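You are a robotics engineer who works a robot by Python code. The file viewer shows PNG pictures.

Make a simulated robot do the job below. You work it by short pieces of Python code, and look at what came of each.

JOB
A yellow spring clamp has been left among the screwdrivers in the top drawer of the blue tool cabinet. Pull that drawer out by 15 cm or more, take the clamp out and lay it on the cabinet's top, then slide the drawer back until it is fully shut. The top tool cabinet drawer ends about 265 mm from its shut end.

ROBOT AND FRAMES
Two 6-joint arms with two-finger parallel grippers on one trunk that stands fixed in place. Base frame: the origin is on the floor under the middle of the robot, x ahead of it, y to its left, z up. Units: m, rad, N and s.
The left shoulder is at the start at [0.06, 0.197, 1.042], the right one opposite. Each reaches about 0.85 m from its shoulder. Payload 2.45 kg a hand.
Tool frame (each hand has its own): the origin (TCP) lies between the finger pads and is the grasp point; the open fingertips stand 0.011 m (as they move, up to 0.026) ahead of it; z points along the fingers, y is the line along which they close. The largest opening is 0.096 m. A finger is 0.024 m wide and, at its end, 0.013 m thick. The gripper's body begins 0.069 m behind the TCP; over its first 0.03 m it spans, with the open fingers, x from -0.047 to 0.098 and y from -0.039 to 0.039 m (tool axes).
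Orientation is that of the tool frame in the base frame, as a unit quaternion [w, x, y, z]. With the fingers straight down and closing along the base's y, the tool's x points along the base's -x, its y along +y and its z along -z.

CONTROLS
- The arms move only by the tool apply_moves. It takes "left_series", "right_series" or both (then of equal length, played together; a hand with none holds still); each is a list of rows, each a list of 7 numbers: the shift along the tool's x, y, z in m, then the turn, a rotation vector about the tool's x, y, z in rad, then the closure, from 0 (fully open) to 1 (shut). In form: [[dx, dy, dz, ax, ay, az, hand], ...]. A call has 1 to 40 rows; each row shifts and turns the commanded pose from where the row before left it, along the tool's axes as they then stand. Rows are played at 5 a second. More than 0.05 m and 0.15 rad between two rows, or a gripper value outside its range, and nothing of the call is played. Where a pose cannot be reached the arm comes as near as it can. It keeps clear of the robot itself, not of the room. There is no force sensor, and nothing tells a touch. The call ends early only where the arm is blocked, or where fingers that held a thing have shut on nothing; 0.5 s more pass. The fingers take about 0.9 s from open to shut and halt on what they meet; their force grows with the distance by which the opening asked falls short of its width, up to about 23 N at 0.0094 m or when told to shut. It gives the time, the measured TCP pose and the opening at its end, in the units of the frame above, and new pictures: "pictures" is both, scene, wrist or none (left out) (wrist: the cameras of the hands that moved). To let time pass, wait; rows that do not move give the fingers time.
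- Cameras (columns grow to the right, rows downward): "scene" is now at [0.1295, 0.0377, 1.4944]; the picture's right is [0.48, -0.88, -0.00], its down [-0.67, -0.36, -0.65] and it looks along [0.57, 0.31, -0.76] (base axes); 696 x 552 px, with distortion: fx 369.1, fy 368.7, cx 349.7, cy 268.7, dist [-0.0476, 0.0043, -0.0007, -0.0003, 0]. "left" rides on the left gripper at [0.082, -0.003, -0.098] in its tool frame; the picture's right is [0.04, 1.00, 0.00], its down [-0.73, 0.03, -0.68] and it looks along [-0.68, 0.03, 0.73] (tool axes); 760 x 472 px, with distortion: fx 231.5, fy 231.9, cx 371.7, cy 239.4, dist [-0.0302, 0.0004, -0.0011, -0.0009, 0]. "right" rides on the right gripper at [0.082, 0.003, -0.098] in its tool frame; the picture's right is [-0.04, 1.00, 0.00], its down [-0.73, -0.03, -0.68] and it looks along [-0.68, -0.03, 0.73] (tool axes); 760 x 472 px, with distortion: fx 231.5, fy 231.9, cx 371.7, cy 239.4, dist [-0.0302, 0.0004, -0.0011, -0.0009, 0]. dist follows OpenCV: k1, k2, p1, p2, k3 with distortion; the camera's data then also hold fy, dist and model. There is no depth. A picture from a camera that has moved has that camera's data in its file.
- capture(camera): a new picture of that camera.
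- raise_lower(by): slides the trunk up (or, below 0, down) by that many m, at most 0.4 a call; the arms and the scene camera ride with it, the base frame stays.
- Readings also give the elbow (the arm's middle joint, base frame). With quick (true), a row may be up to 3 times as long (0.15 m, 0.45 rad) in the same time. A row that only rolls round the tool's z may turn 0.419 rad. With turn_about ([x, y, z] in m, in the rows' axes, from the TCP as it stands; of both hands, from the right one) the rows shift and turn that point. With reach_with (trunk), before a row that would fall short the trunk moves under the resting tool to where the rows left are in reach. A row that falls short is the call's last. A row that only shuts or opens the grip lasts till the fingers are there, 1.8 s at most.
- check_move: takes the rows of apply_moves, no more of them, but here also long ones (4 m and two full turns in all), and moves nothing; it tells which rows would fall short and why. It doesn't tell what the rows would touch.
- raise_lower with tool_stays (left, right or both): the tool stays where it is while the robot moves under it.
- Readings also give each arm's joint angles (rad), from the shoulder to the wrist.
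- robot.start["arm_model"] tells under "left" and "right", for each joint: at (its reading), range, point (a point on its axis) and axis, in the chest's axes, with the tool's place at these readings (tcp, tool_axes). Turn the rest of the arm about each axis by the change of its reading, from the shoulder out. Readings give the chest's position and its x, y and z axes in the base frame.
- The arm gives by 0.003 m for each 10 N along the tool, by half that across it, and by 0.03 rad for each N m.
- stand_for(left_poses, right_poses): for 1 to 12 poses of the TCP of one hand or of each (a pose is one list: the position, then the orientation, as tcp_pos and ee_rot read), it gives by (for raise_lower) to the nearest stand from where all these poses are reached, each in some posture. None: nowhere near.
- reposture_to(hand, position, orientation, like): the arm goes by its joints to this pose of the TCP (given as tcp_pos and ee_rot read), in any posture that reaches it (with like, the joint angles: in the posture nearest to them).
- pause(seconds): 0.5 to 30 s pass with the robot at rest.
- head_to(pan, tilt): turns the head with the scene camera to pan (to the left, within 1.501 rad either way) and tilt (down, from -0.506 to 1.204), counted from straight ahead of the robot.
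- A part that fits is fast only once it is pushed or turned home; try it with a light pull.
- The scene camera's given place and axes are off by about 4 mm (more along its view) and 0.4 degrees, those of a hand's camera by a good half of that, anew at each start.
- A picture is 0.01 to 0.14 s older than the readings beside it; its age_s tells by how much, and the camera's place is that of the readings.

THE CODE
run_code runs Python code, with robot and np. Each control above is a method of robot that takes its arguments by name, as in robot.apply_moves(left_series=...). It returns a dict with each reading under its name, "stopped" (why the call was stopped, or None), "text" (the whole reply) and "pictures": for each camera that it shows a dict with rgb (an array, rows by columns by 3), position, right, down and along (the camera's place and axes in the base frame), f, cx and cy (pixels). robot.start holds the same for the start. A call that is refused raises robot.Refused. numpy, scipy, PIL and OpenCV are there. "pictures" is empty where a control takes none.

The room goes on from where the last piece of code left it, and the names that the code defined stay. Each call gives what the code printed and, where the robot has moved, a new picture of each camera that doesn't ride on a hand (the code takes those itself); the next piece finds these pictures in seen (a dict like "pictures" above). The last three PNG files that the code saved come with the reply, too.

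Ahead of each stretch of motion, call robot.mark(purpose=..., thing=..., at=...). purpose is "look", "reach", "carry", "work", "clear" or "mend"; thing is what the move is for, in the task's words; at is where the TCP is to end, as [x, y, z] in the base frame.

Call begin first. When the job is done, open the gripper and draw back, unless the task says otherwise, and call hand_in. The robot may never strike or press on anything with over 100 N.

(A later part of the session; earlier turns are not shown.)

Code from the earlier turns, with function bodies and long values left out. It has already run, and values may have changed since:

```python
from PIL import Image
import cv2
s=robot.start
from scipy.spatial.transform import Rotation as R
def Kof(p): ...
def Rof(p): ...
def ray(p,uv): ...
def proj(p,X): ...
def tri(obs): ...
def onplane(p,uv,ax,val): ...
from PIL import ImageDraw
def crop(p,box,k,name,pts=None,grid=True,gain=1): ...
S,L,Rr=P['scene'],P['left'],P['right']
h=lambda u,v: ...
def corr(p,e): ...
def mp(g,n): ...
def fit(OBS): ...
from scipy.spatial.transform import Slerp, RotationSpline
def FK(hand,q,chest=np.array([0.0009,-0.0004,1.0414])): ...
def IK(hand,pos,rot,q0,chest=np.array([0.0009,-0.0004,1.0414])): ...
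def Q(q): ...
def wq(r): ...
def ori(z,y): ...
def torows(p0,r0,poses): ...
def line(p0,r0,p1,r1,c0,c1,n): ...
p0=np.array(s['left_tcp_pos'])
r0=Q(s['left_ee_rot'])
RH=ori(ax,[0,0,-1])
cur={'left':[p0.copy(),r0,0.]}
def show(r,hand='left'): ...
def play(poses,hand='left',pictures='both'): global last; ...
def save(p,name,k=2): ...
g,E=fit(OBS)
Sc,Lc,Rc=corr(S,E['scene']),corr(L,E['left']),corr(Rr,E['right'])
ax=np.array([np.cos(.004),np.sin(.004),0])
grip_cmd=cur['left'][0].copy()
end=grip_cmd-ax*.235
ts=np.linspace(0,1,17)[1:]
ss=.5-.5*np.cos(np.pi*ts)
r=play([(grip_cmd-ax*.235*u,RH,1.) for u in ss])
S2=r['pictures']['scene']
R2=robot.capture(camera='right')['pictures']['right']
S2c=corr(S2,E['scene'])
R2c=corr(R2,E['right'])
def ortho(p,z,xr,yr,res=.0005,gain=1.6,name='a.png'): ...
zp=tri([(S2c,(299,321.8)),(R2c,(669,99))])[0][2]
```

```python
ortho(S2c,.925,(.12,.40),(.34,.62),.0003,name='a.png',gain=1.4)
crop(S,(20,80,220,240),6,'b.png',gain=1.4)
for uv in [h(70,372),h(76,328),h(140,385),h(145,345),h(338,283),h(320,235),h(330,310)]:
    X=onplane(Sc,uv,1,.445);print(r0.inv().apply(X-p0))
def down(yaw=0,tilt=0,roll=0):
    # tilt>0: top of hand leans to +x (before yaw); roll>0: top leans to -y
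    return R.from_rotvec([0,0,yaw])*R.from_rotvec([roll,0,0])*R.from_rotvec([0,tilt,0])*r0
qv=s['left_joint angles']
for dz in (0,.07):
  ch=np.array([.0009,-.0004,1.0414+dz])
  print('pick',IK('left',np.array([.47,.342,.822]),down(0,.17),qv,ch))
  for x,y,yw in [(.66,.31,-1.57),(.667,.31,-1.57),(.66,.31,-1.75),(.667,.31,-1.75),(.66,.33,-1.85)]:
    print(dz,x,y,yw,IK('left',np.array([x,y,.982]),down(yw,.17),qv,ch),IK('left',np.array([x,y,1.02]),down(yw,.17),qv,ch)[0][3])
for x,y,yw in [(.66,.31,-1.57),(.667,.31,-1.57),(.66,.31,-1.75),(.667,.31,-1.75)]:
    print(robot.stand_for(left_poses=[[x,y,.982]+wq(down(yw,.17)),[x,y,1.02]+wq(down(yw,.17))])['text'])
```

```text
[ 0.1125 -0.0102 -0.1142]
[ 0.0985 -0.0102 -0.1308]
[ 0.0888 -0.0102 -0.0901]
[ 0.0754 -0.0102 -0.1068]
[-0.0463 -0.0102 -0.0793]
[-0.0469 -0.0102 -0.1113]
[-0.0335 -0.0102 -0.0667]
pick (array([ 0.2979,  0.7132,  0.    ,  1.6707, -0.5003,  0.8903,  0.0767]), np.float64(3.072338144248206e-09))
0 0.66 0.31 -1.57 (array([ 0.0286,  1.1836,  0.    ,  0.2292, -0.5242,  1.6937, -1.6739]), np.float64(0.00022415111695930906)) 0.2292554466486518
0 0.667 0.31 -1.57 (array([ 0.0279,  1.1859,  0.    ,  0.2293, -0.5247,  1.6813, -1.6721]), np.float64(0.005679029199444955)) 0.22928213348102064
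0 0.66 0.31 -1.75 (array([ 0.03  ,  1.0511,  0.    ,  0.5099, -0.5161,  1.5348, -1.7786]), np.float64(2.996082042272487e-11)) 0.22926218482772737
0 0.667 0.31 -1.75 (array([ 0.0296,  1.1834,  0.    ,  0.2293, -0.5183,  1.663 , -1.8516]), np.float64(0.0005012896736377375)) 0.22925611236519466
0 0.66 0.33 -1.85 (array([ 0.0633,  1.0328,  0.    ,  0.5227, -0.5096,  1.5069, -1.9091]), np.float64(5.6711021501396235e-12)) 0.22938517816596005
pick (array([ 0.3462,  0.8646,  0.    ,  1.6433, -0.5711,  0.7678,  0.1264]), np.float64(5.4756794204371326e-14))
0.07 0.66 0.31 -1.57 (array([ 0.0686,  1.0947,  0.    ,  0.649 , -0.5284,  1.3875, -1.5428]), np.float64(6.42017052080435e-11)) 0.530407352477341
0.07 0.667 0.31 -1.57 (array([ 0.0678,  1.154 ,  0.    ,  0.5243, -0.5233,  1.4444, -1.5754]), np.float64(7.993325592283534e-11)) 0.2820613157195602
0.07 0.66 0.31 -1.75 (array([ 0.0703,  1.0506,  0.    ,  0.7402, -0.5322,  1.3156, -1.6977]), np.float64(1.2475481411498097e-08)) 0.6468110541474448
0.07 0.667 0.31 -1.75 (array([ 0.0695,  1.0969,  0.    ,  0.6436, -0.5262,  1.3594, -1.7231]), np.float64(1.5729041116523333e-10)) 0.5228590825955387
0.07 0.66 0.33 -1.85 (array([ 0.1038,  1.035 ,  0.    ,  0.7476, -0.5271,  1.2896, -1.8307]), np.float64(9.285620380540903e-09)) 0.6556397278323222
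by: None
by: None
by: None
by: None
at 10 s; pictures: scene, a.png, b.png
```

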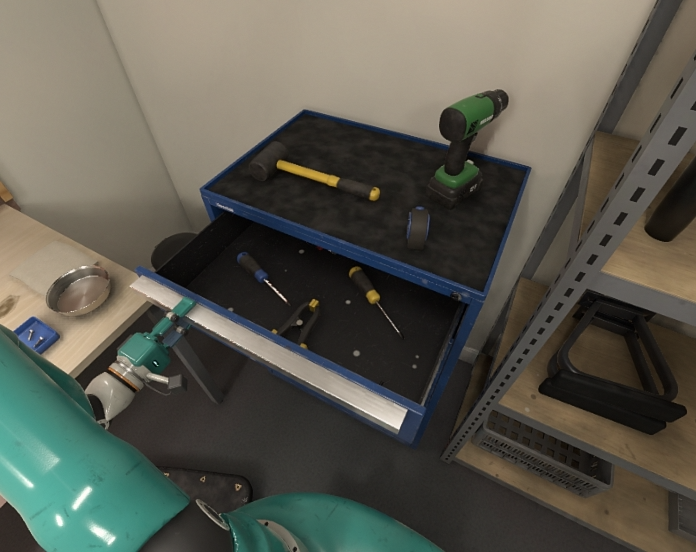

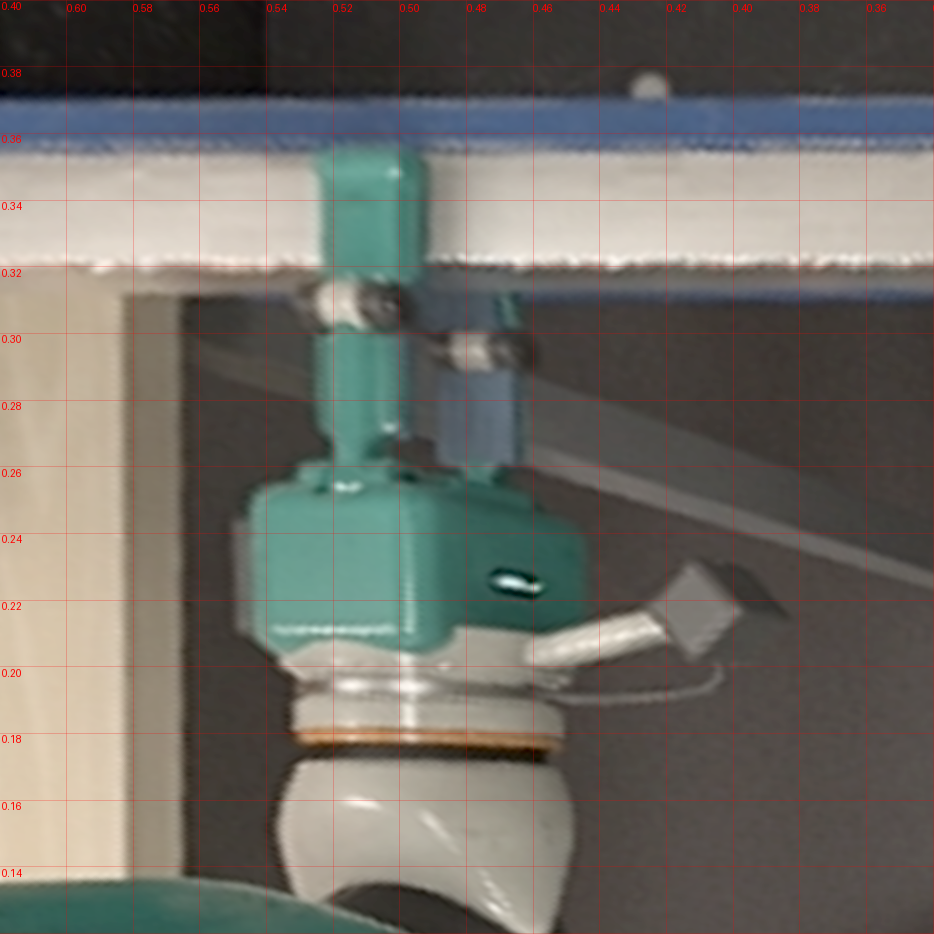

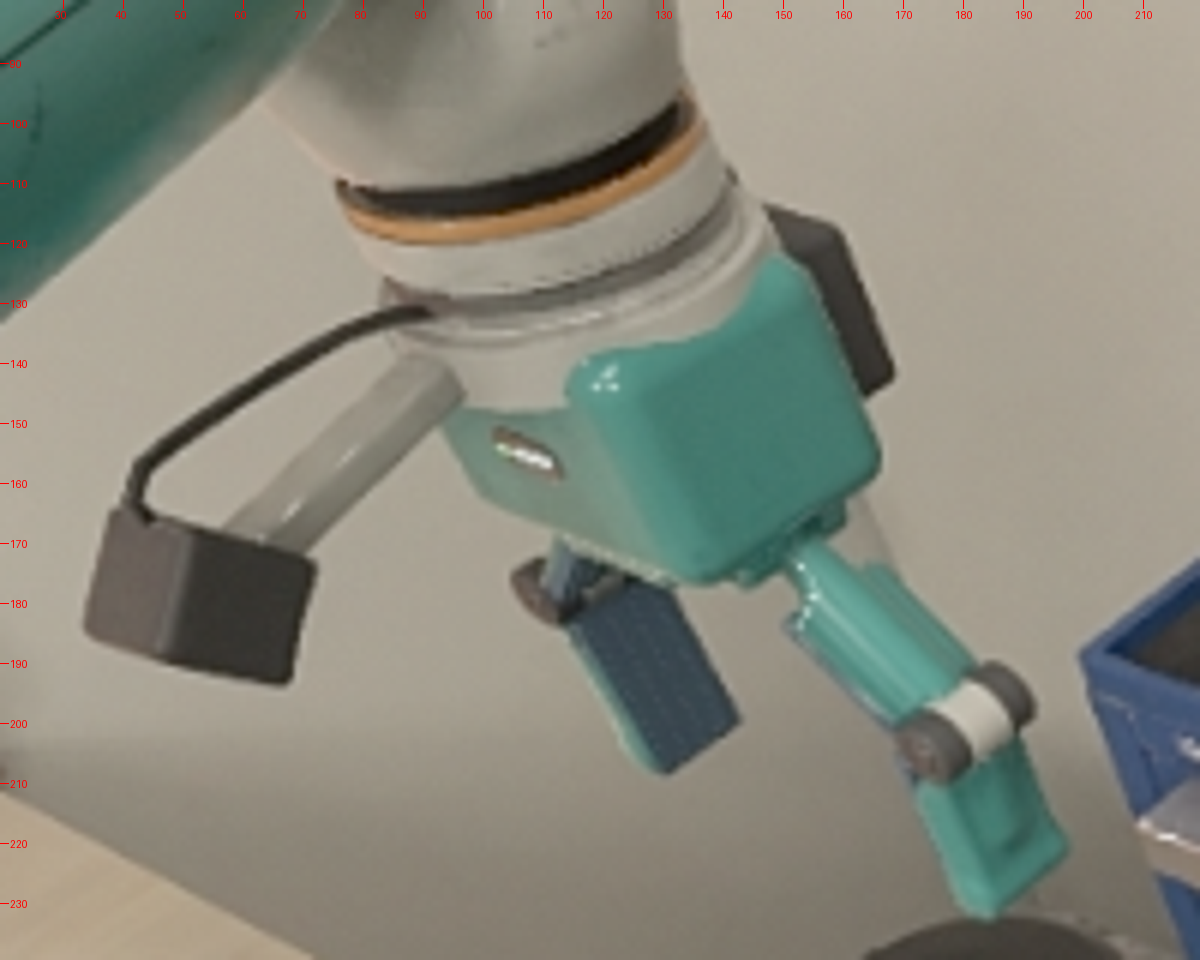

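```python
c0,cr,_=cur['left']
def chk(poses):
    return robot.check_move(left_series=torows(cur['left'][0],cur['left'][1],poses))['text']
base=[(c0-ax*.045,RH,.5),([.33,.45,1.02],Slerp([0,1],R.concatenate([RH,down(0,.17)]))(.5),.3),([.48,.342,1.0],down(0,.17),.3),([.47,.342,.822],down(0,.17),.3),([.48,.342,1.02],down(0,.17),.3)]
print(chk(base))
for x,y,yw,rl in [(.66,.31,-1.75,0),(.66,.31,-1.75,.05),(.66,.31,-1.75,.1),(.66,.31,-1.75,.15),(.66,.31,-1.75,.2),(.66,.31,-2.0,.05),(.66,.31,-2.0,.1)]:
    o=down(yw,.2,rl); w=np.array([x,y,1.02])-o.apply([0,0,.2216])
    print(x,y,yw,rl,np.linalg.norm(w-[.06,.197,1.043]).round(3),robot.stand_for(left_poses=[[x,y,.982]+wq(o),[x,y,1.02]+wq(o)])['text'],chk(base+[([x,y,1.02],o,1),([x,y,.982],o,1)]))
```

```text
every row is in reach
0.66 0.31 -1.75 0 0.627 by: None every row is in reach
0.66 0.31 -1.75 0.05 0.617 by: None every row is in reach
0.66 0.31 -1.75 0.1 0.607 by: None every row is in reach
0.66 0.31 -1.75 0.15 0.597 by: None every row is in reach
0.66 0.31 -1.75 0.2 0.587 by: 0.0 every row is in reach
0.66 0.31 -2.0 0.05 0.609 by: None every row is in reach
0.66 0.31 -2.0 0.1 0.6 by: None every row is in reach
at 10 s; pictures: scene
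```

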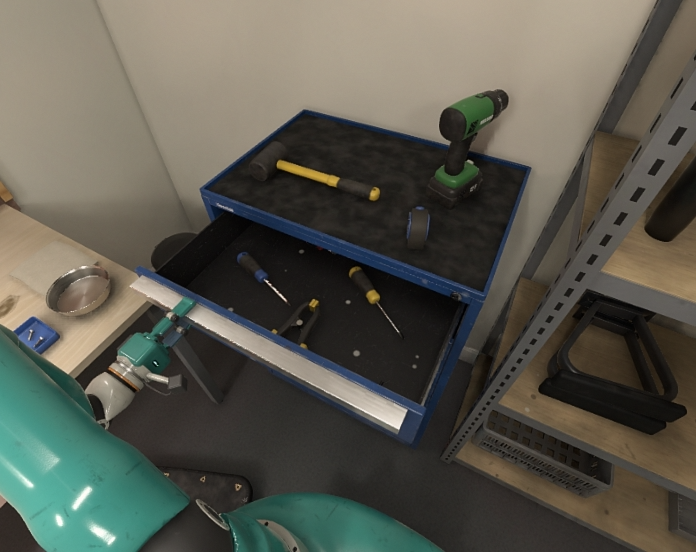

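```python
from scipy.interpolate import PchipInterpolator, CubicSpline
def boxpts(xr,yr,zr,n=5):
    return np.array(np.meshgrid(np.linspace(*xr,n),np.linspace(*yr,n),np.linspace(*zr,n))).reshape(3,-1).T
def gpts(c):
    w=.096*(1-c)/2; tip=.026-.015*(w/.048)**2; P_=[]
    for sg in(1,-1):
        P_+= [boxpts((-.012,.012),(sg*w,sg*(w+.013)),(tip-.04,tip)),boxpts((-.015,.015),(sg*w,sg*(w+.02)),(tip-.052,tip-.033),3),boxpts((-.012,.012),(sg*(w+.02)/2,sg*((w+.02)/2+.018)),(-.06,tip-.05),3)]
    fing=np.vstack(P_)
    cam=np.array([[x,y,z] for x,z in [(.114,-.114),(.1,-.133),(.089,-.088),(.075,-.107),(.102,-.101),(.1,-.14)] for y in(-.018,0,.018)])
    body=np.vstack([boxpts((-.047,.04),(-.04,.04),(-.12,-.069),7),boxpts((-.045,.045),(-.045,.045),(-.26,-.12),7),cam])
    return fing,body
def obst(op):
    return {'handle':([.555-op,.059,.903],[.589-op,.644,.9275]),'front':([.589-op,.035,.785],[.604-op,.668,.931]),'cab':([.589,.012,.93],[1.05,.691,.955]),'rim':([.589,.012,.93],[.598,.691,.969]),
     'mallet':([.737,.293,.955],[.775,.57,.995]),'mhead':([.69,.565,.955],[.8,.63,1.015]),'tape':([.635,.15,.955],[.715,.203,1.035]),'drill':([.775,.12,.955],[1,.23,1.19])}
def clear(poses,op,extra=None):
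    best={}
    for i,(p,r,c) in enumerate(poses):
        f,b=gpts(c)
        for nm,pt in [('f',f),('b',b)]+([('x',extra)] if extra is not None else []):
            X=r.apply(pt)+p
            for k,(lo,hi) in obst(op).items():
                d=np.linalg.norm(np.maximum(0,np.maximum(np.array(lo)-X,X-np.array(hi))),axis=1).min()
                if d<best.get((nm,k),(.06,))[0]: best[(nm,k)]=(round(float(d),4),i)
    return best
def path(ks,P_,rA,rB,U,C):
    t=np.arange(1,ks[-1]+1); sl=Slerp([0,1],R.concatenate([rA,rB]))
    pp=PchipInterpolator(ks,np.array(P_,float))(t);u=np.clip(PchipInterpolator(ks,U)(t),0,1);c=PchipInterpolator(ks,C)(t)
    return [(pp[i],sl(u[i]),float(np.clip(c[i],0,1))) for i in range(len(t))]
def report(ps,op,extra=None):
    rows=np.array(torows(cur['left'][0],cur['left'][1],ps))
    print('max step',np.linalg.norm(rows[:,:3],axis=1).max(),np.linalg.norm(rows[:,3:6],axis=1).max(),len(rows))
    print(clear(ps,op,extra)); q=last['left_joint angles']
    for p,r,c in ps:
        q,e=IK('left',np.array(p),r,q,np.array(last['chest position']));print(np.round(p,3),q.round(2),round(e,4),round(c,2))
    print(chk(ps))
RG=down(0,.17,.06)
above=np.array([.479,.339,.89])
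rel=[(c0,RH,.5),(c0-ax*.022,RH,.5),(c0-ax*.046+[0,0,.003],RH,.5)]
ps=rel+path([0,2,4,8,12,16,20],[rel[-1][0],[.274,.497,.945],[.285,.485,.995],[.365,.435,1.03],[.445,.375,1.02],[.483,.341,.97],above],RH,RG,[0,.11,.24,.50,.76,.97,1],[.5,.5,.46,.36,.26,.22,.22])
report(ps,.234)
```

```text
max step 0.02855802279322128 0.14971177429671118 23
{('f', 'handle'): (0.0105, 0), ('f', 'front'): (0.0057, 0), ('b', 'rim'): (0.0478, 22), ('b', 'cab'): (0.05, 22)}
[0.327 0.499 0.914] [ 1.44  0.63  0.    2.26  1.71  1.54 -1.67] 0.0 0.5
[0.305 0.499 0.914] [ 1.5   0.63  0.    2.27  1.64  1.55 -1.68] 0.0 0.5
[0.281 0.499 0.917] [ 1.57  0.62  0.    2.28  1.57  1.57 -1.67] 0.0 0.5
[0.276 0.499 0.929] [ 1.59  0.52  0.    2.27  1.49  1.5  -1.63] 0.0 0.5
[0.274 0.497 0.945] [ 1.58  0.42  0.    2.25  1.41  1.43 -1.57] 0.0 0.5
[0.277 0.492 0.971] [ 1.55  0.28  0.    2.23  1.32  1.36 -1.47] 0.0 0.49
[0.285 0.485 0.995] [ 1.49  0.16  0.    2.21  1.23  1.29 -1.36] 0.0 0.46
[0.298 0.475 1.008] [ 1.4   0.07  0.    2.18  1.13  1.21 -1.26] 0.0 0.44
[0.319 0.463 1.019] [ 1.27  0.01  0.    2.14  1.03  1.11 -1.14] 0.0 0.41
[0.343 0.449 1.027] [ 1.11 -0.03  0.    2.09  0.89  1.01 -0.98] 0.0 0.39
[0.365 0.435 1.03 ] [ 0.96 -0.03  0.    2.04  0.72  0.93 -0.81] 0.0 0.36
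[0.386 0.42  1.029] [ 0.8  -0.01  0.    1.98  0.51  0.88 -0.61] 0.0 0.33
[0.409 0.404 1.027] [ 0.65  0.04  0.    1.91  0.3   0.88 -0.4 ] 0.0 0.3
[0.429 0.388 1.024] [ 0.51  0.11  0.    1.83  0.1   0.92 -0.23] 0.0 0.28
[0.445 0.375 1.02 ] [ 0.41  0.18  0.    1.76 -0.05  0.99 -0.11] 0.0 0.26
[0.458 0.364 1.013] [ 0.32  0.26  0.    1.68 -0.18  1.07 -0.03] 0.0 0.25
[0.47  0.353 1.001] [ 0.25  0.35  0.    1.61 -0.29  1.15  0.02] 0.0 0.23
[0.479 0.345 0.986] [ 0.2   0.43  0.    1.56 -0.37  1.2   0.04] 0.0 0.22
[0.483 0.341 0.97 ] [ 0.18  0.48  0.    1.55 -0.41  1.21  0.05] 0.0 0.22
[0.483 0.34  0.953] [ 0.18  0.51  0.    1.56 -0.44  1.19  0.06] 0.0 0.22
[0.482 0.34  0.934] [ 0.19  0.54  0.    1.58 -0.46  1.15  0.08] 0.0 0.22
[0.481 0.339 0.913] [ 0.2   0.58  0.    1.6  -0.48  1.11  0.09] 0.0 0.22
[0.479 0.339 0.89 ] [ 0.21  0.61  0.    1.63 -0.5   1.05  0.11] 0.0 0.22
every row is in reach
at 10 s; pictures: scene
```

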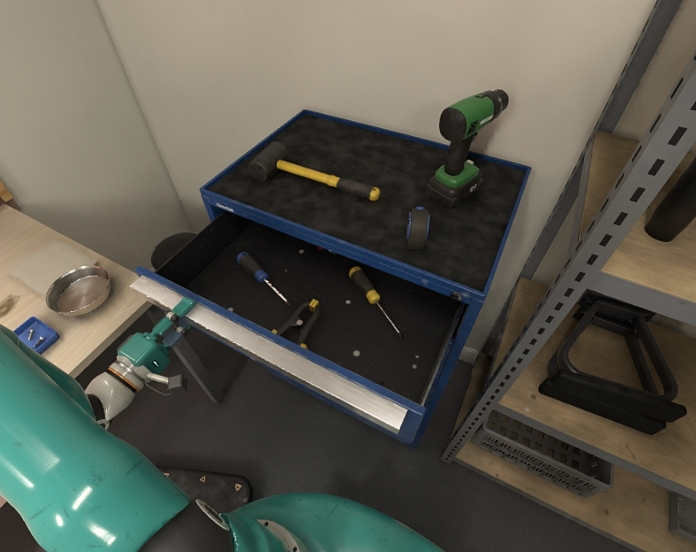

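```python
print(clear(ps[2:],.234))
robot.mark(purpose='clear',thing='top drawer handle',at=list(map(float,rel[-1][0])))
r=play(ps[:3],pictures=None)
if not r['stopped']:
    robot.mark(purpose='reach',thing='yellow spring clamp',at=[.467,.342,.823])
    r=play(ps[3:])
    L3=robot.capture(camera='left')['pictures']['left'];L3c=corr(L3,E['left'])
    crop(L3,(0,0,760,472),2,'a.png',gain=1.4); ortho(L3c,.818,(.34,.60),(.22,.46),.00025,name='b.png')
```

```text
{('f', 'handle'): (0.0203, 0), ('f', 'front'): (0.0517, 0), ('b', 'rim'): (0.0478, 20), ('b', 'cab'): (0.05, 20)}
t 11.5 stopped None pos [0.2792, 0.4998, 0.918] rot [-0.499, 0.5, -0.5, 0.501] w 0.0475 q [1.58, 0.606, 0.0, 2.281, 1.564, 1.574, -1.665] chest [0.0009, -0.0004, 1.0414]
err [-0.0018  0.0007  0.001 ] [-0.002 -0.    -0.007]
t 15.8 stopped None pos [0.4754, 0.3386, 0.8896] rot [-0.087, -0.003, 0.996, 0.031] w 0.0752 q [0.213, 0.602, 0.0, 1.635, -0.506, 1.056, 0.11] chest [0.0012, -0.0003, 1.0415]
err [-0.0036 -0.0004 -0.0004] [0.0023 0.0042 0.0008]
at 16 s; pictures: scene, a.png, b.png
```

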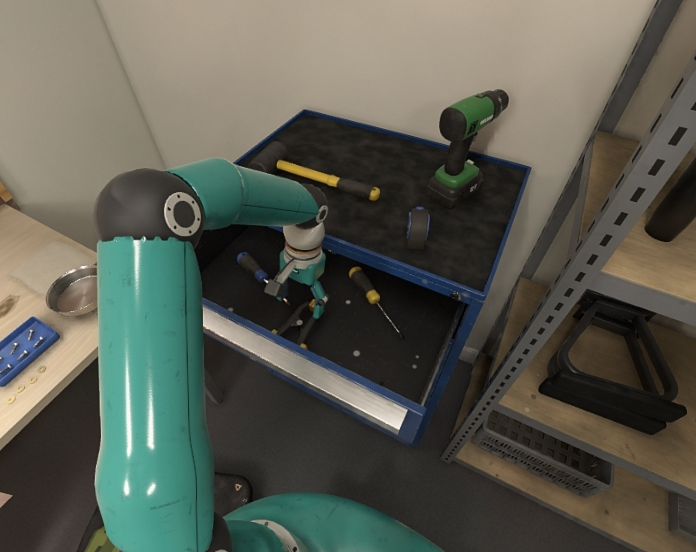

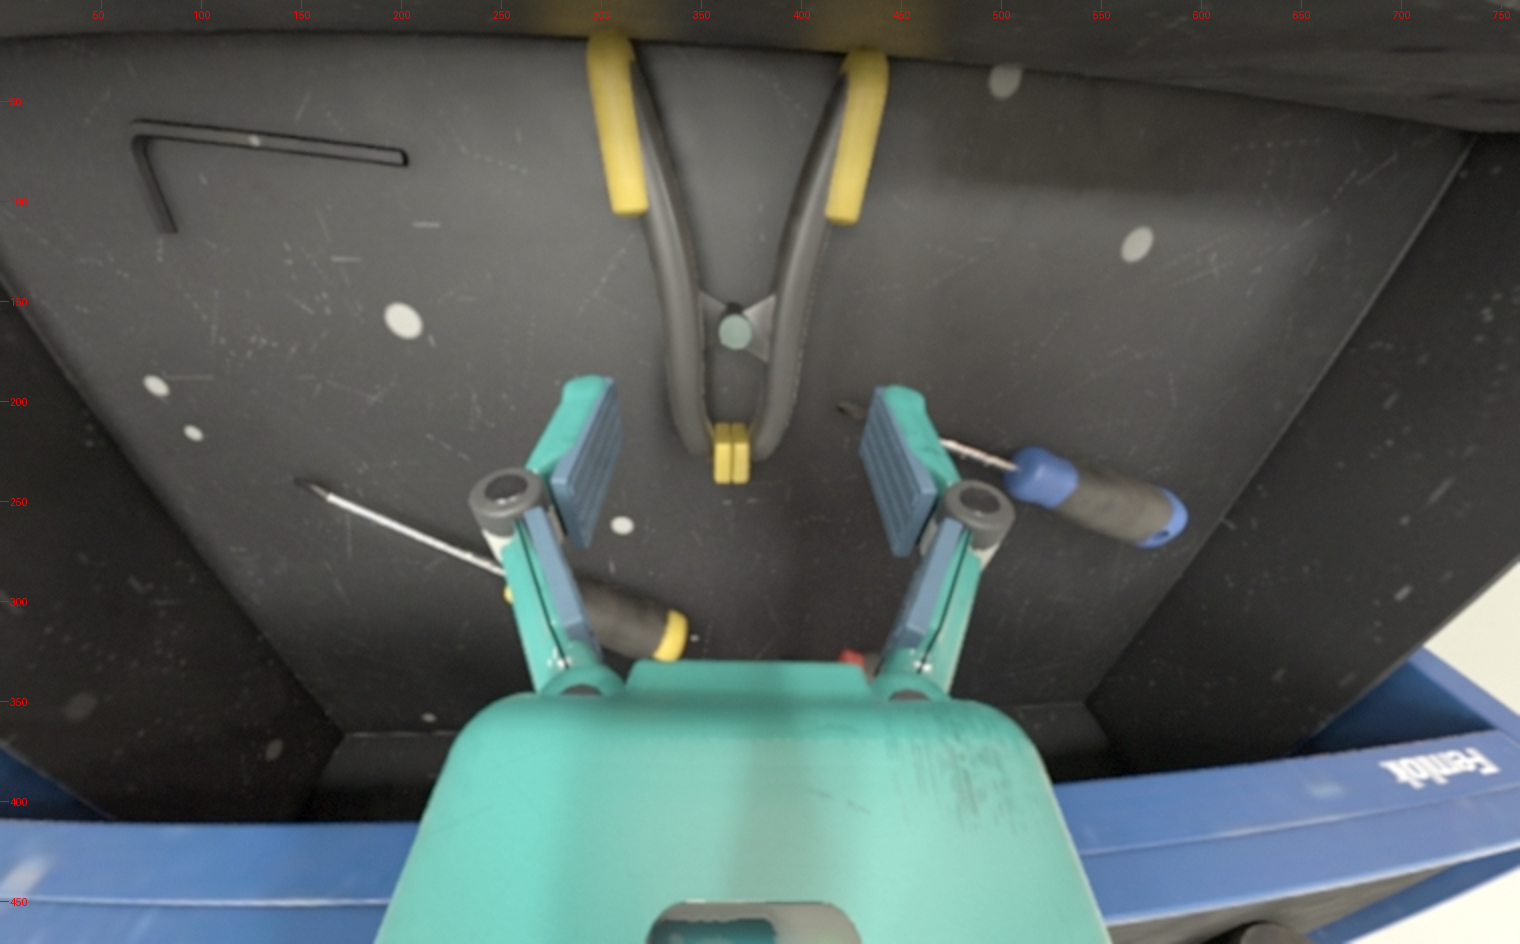

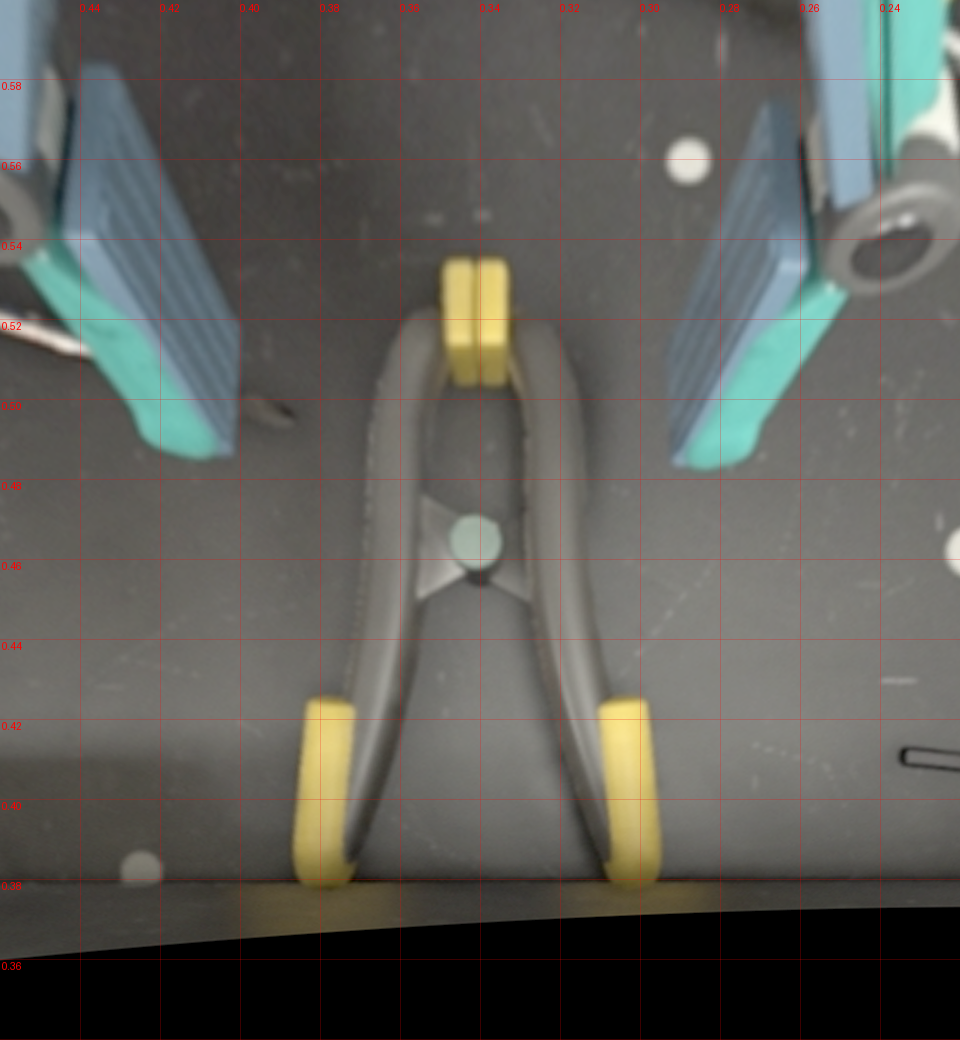

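```python
h2=lambda u,v:(u/2-.5,v/2-.5)
for n,a,b,c in [('spot1',(355.8,352.6),(599.3,98.7),h2(403.5,320.5)),('spot2',(347.4,301.3),(604.5,147.3),h2(622.5,525)),('spot3',(230,309),(739.5,80.7),h2(1137,244)),('pivot',(299,321.8),(669,99),h2(735,331))]:
    print(n,tri([(S2c,a),(R2c,b),(L3c,c)]),tri([(S2c,a),(L3c,c)]),onplane(L3c,c,2,.796))
print('wall',onplane(L3c,h2(735,45),2,.796))
G=np.array([.470,.340,.8255]); f,b=gpts(.44)
print('lowest',(RG.apply(f)+G)[:,2].min())
off=np.array(last['left_tcp_pos'])-cur['left'][0]
print(clear([(G,RG,.44)],.234-.007))
```

```text
spot1 (array([0.4665, 0.2053, 0.798 ]), [0.0007, 0.0004, 0.0008]) (array([0.4663, 0.2055, 0.7987]), [0.0007, 0.0007]) [0.4677 0.2035 0.796 ]
spot2 (array([0.5746, 0.2839, 0.7981]), [0.0008, 0.0006, 0.0007]) (array([0.5731, 0.284 , 0.8004]), [0.0003, 0.0003]) [0.577  0.2829 0.796 ]
spot3 (array([0.4281, 0.5133, 0.7967]), [0.0001, 0.0001, 0.0001]) (array([0.4282, 0.5135, 0.7965]), [0.0001, 0.0001]) [0.4282 0.5138 0.796 ]
pivot (array([0.462 , 0.3412, 0.8224]), [0.0007, 0.0007, 0.0009]) (array([0.462 , 0.341 , 0.8235]), [0.0007, 0.0007]) [0.4701 0.3423 0.796 ]
wall [0.3753 0.3397 0.796 ]
lowest 0.8001308561703054
{('b', 'handle'): (0.028, 0), ('b', 'front'): (0.0138, 0), ('b', 'cab'): (0.0504, 0), ('b', 'rim'): (0.0476, 0)}
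at 16 s; pictures: none, as the robot has not moved
```

```python
Gc=np.array([.473,.3402,.8263]); c=cur['left'][0]
robot.mark(purpose='reach',thing='yellow spring clamp',at=[.470,.340,.826])
ps=[(c+(Gc-c)*u,RG,cl) for u,cl in [(.25,.22),(.6,.22),(.87,.22),(1,.22),(1,1.)]]
r=play(ps)
L4=robot.capture(camera='left')['pictures']['left']
crop(L4,(0,0,760,472),2,'a.png',gain=1.4); crop(r['pictures']['scene'],(230,240,360,370),8,'b.png',gain=1.5)
```

```text
t 18.1 stopped None pos [0.4725, 0.3396, 0.8263] rot [-0.087, -0.003, 0.996, 0.03] w 0.0584 q [0.262, 0.709, 0.0, 1.681, -0.567, 0.909, 0.164] chest [0.0009, -0.0004, 1.0414]
err [-0.0005 -0.0006  0.    ] [0.0003 0.0042 0.001 ]
at 18 s; pictures: scene, a.png, b.png
```

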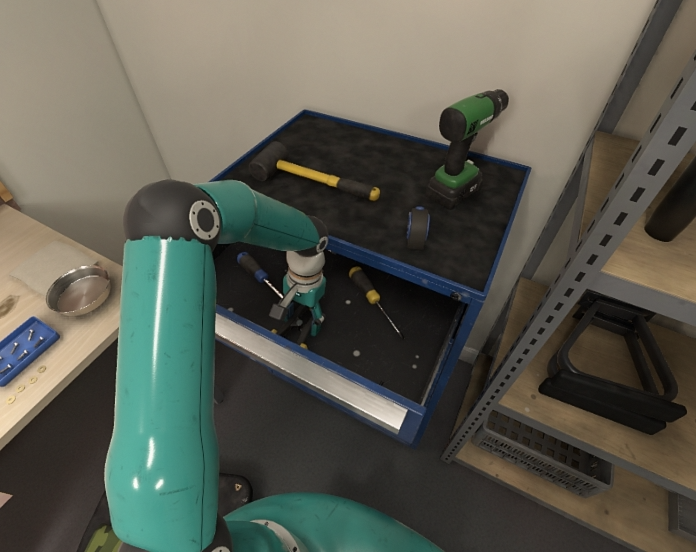

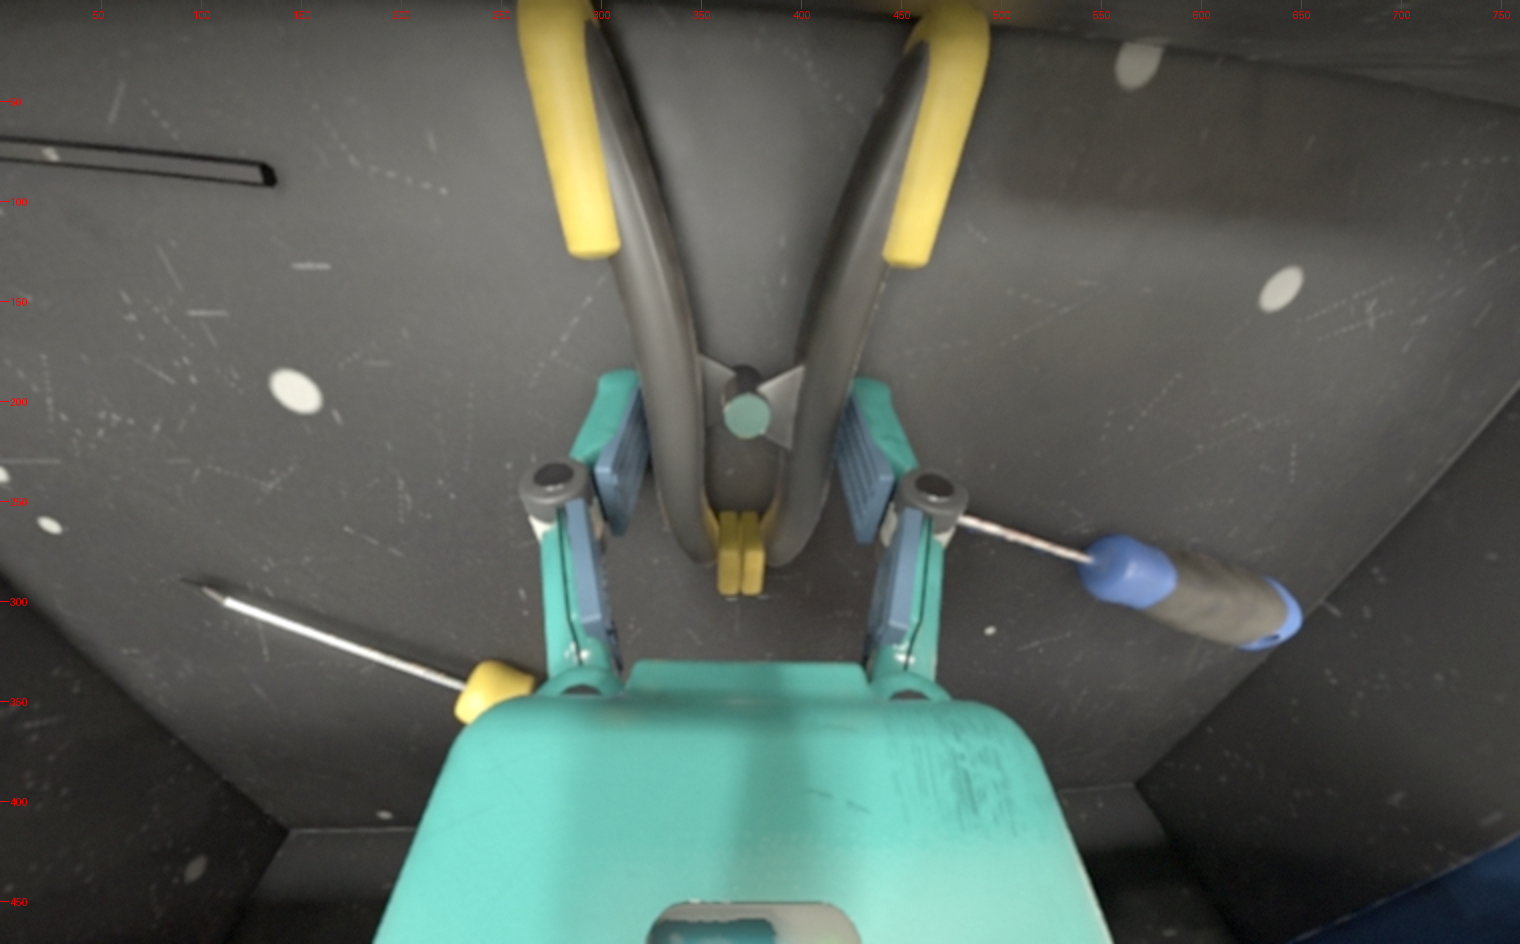

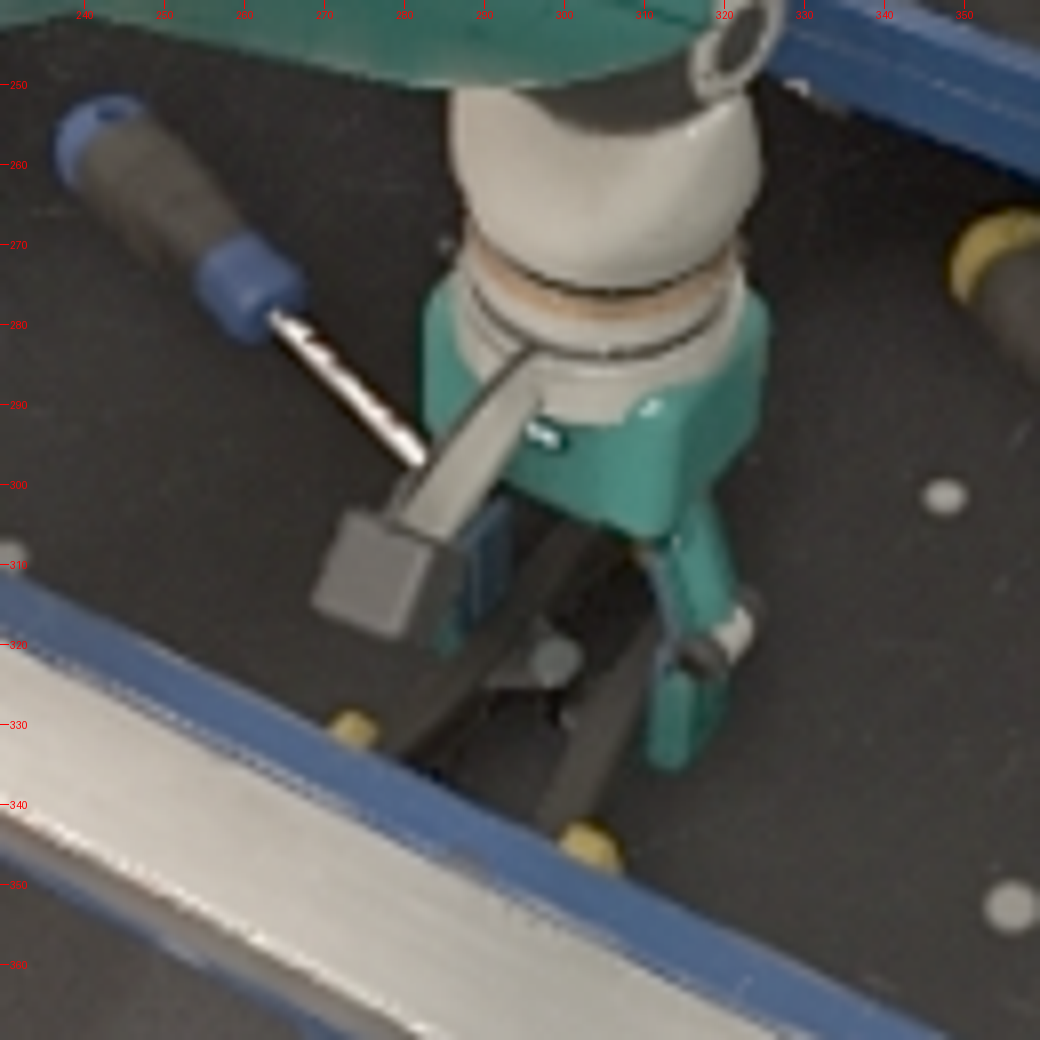

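```python
Gm=np.array(last['left_tcp_pos']);RGm=Q(last['left_ee_rot'])
outl=[(.535,.009),(.52,.02),(.5,.026),(.46,.03),(.425,.043),(.40,.046),(.378,.046)]
CL=RGm.inv().apply(np.array([[x,.341+sg*w,z] for x,w in outl for sg in(1,-1) for z in(.797,.823)])-Gm)
RP=down(-1.78,.17,.09)
PL=np.array([.662,.335,.958+.0295])
X=RP.apply(CL)+PL;print(X.min(0),X.max(0))
c=cur['left'][0]
full=path([0,1,3,6,9,13,17,20,22,24],[c,c+[.003,0,.012],c+[.012,0,.07],[.495,.339,.975],[.52,.338,1.025],[.575,.337,1.037],[.632,.336,1.032],[.657,.335,1.018],[.662,.335,1.0],PL],RG,RP,[0,0,0,.10,.32,.64,.92,1,1,1],[1]*10)
report(full,.234,CL)
print(clear(full[2:20],.234,CL))
```

```text
[0.6313 0.2714 0.9565] [0.7289 0.4367 0.9853]
max step 0.03218145073783382 0.14578613607962562 24
{('b', 'handle'): (0.0459, 0), ('b', 'front'): (0.0321, 0), ('b', 'cab'): (0.0443, 1), ('b', 'rim'): (0.0421, 1), ('x', 'front'): (0.0115, 0), ('x', 'handle'): (0.037, 2), ('x', 'cab'): (0.0015, 23), ('x', 'rim'): (0.0241, 7), ('f', 'rim'): (0.0379, 14), ('f', 'cab'): (0.0038, 23), ('x', 'mallet'): (0.0081, 21), ('f', 'mallet'): (0.0526, 23)}
[0.476 0.34  0.838] [ 0.25  0.7   0.    1.66 -0.55  0.93  0.15] 0.0 1.0
[0.48  0.34  0.864] [ 0.23  0.66  0.    1.63 -0.53  1.    0.12] 0.0 1.0
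[0.485 0.34  0.896] [ 0.21  0.62  0.    1.59 -0.5   1.08  0.1 ] 0.0 1.0
[0.488 0.34  0.924] [ 0.19  0.58  0.    1.56 -0.48  1.15  0.05] 0.0 1.0
[0.491 0.339 0.952] [ 0.16  0.55  0.    1.52 -0.48  1.22 -0.02] 0.0 1.0
[0.495 0.339 0.975] [ 0.13  0.53  0.    1.48 -0.48  1.28 -0.11] 0.0 1.0
[0.501 0.339 0.996] [ 0.11  0.52  0.    1.43 -0.48  1.33 -0.21] 0.0 1.0
[0.51  0.338 1.014] [ 0.09  0.52  0.    1.37 -0.5   1.37 -0.35] 0.0 1.0
[0.52  0.338 1.025] [ 0.07  0.53  0.    1.33 -0.51  1.39 -0.49] 0.0 1.0
[0.532 0.338 1.03 ] [ 0.06  0.55  0.    1.28 -0.52  1.39 -0.63] 0.0 1.0
[0.546 0.337 1.034] [ 0.05  0.57  0.    1.23 -0.53  1.4  -0.78] 0.0 1.0
[0.56  0.337 1.036] [ 0.04  0.6   0.    1.17 -0.54  1.4  -0.93] 0.0 1.0
[0.575 0.337 1.037] [ 0.04  0.64  0.    1.11 -0.54  1.39 -1.08] 0.0 1.0
[0.59  0.337 1.037] [ 0.04  0.67  0.    1.05 -0.54  1.39 -1.23] 0.0 1.0
[0.605 0.337 1.036] [ 0.04  0.71  0.    0.98 -0.53  1.39 -1.38] 0.0 1.0
[0.62  0.336 1.034] [ 0.05  0.75  0.    0.91 -0.52  1.39 -1.53] 0.0 1.0
[0.632 0.336 1.032] [ 0.05  0.79  0.    0.83 -0.51  1.4  -1.64] 0.0 1.0
[0.642 0.336 1.029] [ 0.05  0.84  0.    0.76 -0.5   1.42 -1.72] 0.0 1.0
[0.651 0.335 1.024] [ 0.05  0.88  0.    0.69 -0.49  1.43 -1.79] 0.0 1.0
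[0.657 0.335 1.018] [ 0.06  0.91  0.    0.65 -0.49  1.43 -1.82] 0.0 1.0
[0.66  0.335 1.009] [ 0.06  0.93  0.    0.64 -0.49  1.42 -1.82] 0.0 1.0
[0.662 0.335 1.   ] [ 0.07  0.93  0.    0.66 -0.49  1.4  -1.81] 0.0 1.0
[0.662 0.335 0.993] [ 0.07  0.93  0.    0.69 -0.49  1.37 -1.8 ] 0.0 1.0
[0.662 0.335 0.987] [ 0.08  0.93  0.    0.71 -0.5   1.35 -1.8 ] 0.0 1.0
every row is in reach
{('b', 'cab'): (0.0451, 0), ('b', 'rim'): (0.0429, 0), ('x', 'handle'): (0.037, 0), ('x', 'front'): (0.0205, 0), ('x', 'cab'): (0.0274, 4), ('x', 'rim'): (0.0241, 5), ('f', 'rim'): (0.0379, 12), ('f', 'cab'): (0.0343, 17), ('x', 'mallet'): (0.0131, 17)}
at 18 s; pictures: scene
```

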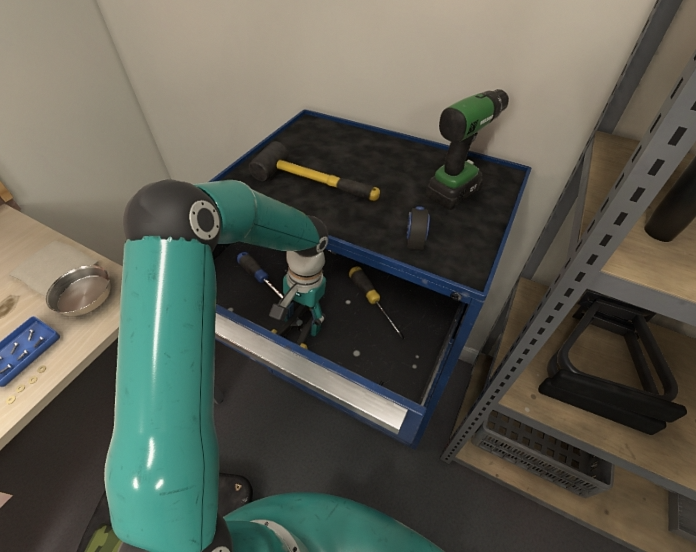

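```python
RP=down(-1.66,.17,.08); PL=np.array([.658,.335,.958+.0295])
X=RP.apply(CL)+PL;print(X.min(0),X.max(0))
full=path([0,1,3,6,9,13,17,20,22,24],[c,c+[.003,0,.012],c+[.012,0,.07],[.495,.339,.975],[.52,.338,1.025],[.575,.337,1.037],[.630,.336,1.032],[.655,.335,1.016],[.658,.335,1.0],PL],RG,RP,[0,0,0,.08,.31,.64,.92,1,1,1],[1]*10)
robot.mark(purpose='carry',thing='yellow spring clamp',at=list(map(float,PL)))
r=play(full[:6])
L5=robot.capture(camera='left')['pictures']['left']
crop(L5,(0,0,760,472),2,'a.png',gain=1.4)
```

```text
[0.6202 0.2716 0.9569] [0.7143 0.4331 0.9849]
t 19.8 stopped None pos [0.4914, 0.3368, 0.9747] rot [-0.082, 0.065, 0.994, 0.036] w 0.0584 q [0.134, 0.517, 0.0, 1.487, -0.468, 1.281, -0.07] chest [0.0011, -0.0003, 1.0414]
err [-0.0036 -0.0022 -0.0003] [-0.0004  0.0001 -0.003 ]
at 20 s; pictures: scene, a.png
```

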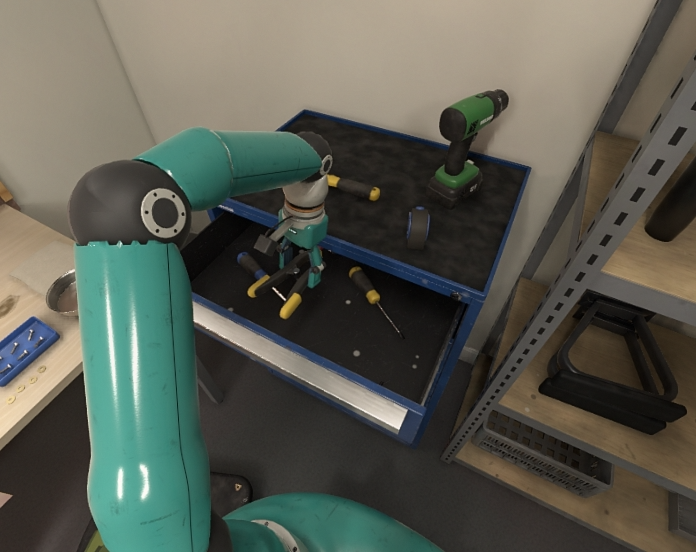

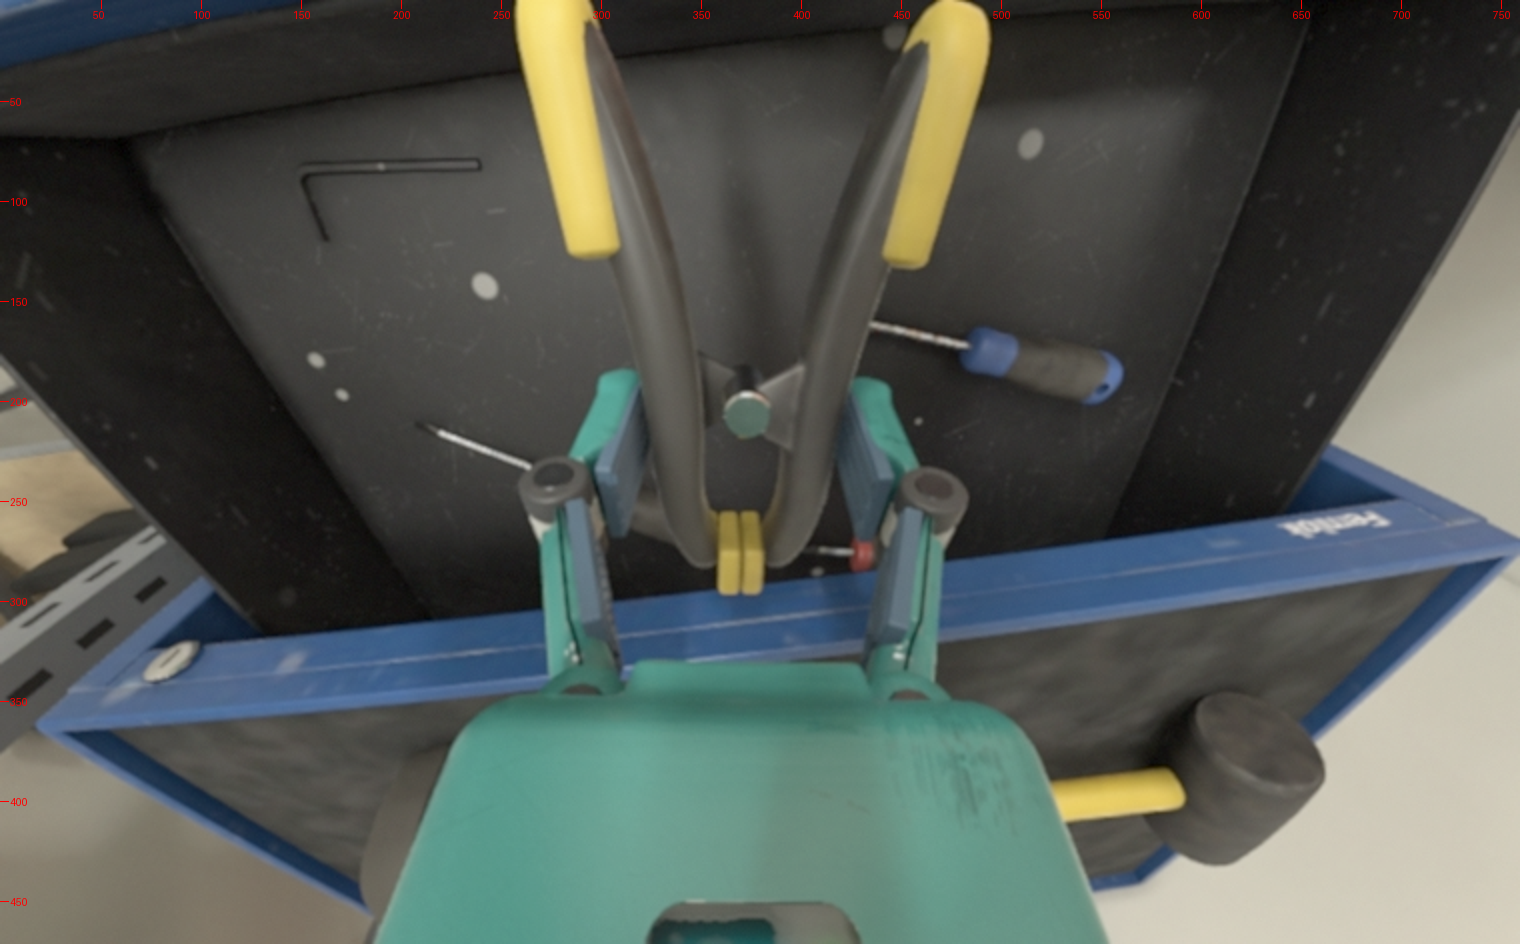

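```python
L5c=corr(L5,E['left'])
crop(L5,(10,335,130,425),10,'a.png',gain=1.7);crop(L5,(650,255,760,365),10,'b.png',gain=1.7)
a=onplane(L5c,h2(76,731),2,.969);b=onplane(L5c,h2(1490,556),2,.969);print(a,b)
print(onplane(L5c,h2(108,730),1,a[1]),onplane(L5c,h2(1448,562),1,b[1]))
# texture match between scene and wrist
def samp(p,pts,sh):
    uv=proj(p,pts).reshape(*sh,2).astype(np.float32)
    return cv2.remap(p['rgb'].astype(np.float32).mean(2),uv[...,0],uv[...,1],cv2.INTER_LINEAR)
for xr,yr in [((.625,.70),(.46,.56)),((.625,.75),(.04,.11))]:
    X,Y=np.meshgrid(np.arange(*xr,.001),np.arange(*yr,.001));o=[]
    for z in np.arange(.944,.970,.002):
        pts=np.c_[X.ravel(),Y.ravel(),np.full(X.size,z)]
        A,B=[cv2.GaussianBlur(v,(0,0),2)-cv2.GaussianBlur(v,(0,0),12) for v in (samp(Sc,pts,X.shape),samp(L5c,pts,X.shape))]
        o.append((round(float(z),3),round(float(np.corrcoef(A.ravel(),B.ravel())[0,1]),2)))
    print(o)
```

```text
[0.598  0.0277 0.969 ] [0.5952 0.6756 0.969 ]
[0.6082 0.0277 0.9627] [0.6074 0.6756 0.9598]
[(0.944, 0.0), (0.946, 0.02), (0.948, 0.04), (0.95, 0.15), (0.952, 0.28), (0.954, 0.36), (0.956, 0.4), (0.958, 0.42), (0.96, 0.41), (0.962, 0.36), (0.964, 0.28), (0.966, 0.2), (0.968, 0.12), (0.97, 0.05)]
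[(0.944, -0.23), (0.946, -0.25), (0.948, -0.25), (0.95, -0.28), (0.952, -0.21), (0.954, -0.04), (0.956, 0.28), (0.958, 0.66), (0.96, 0.8), (0.962, 0.54), (0.964, 0.19), (0.966, 0.03), (0.968, 0.02), (0.97, 0.07)]
at 20 s; pictures: a.png, b.png
```

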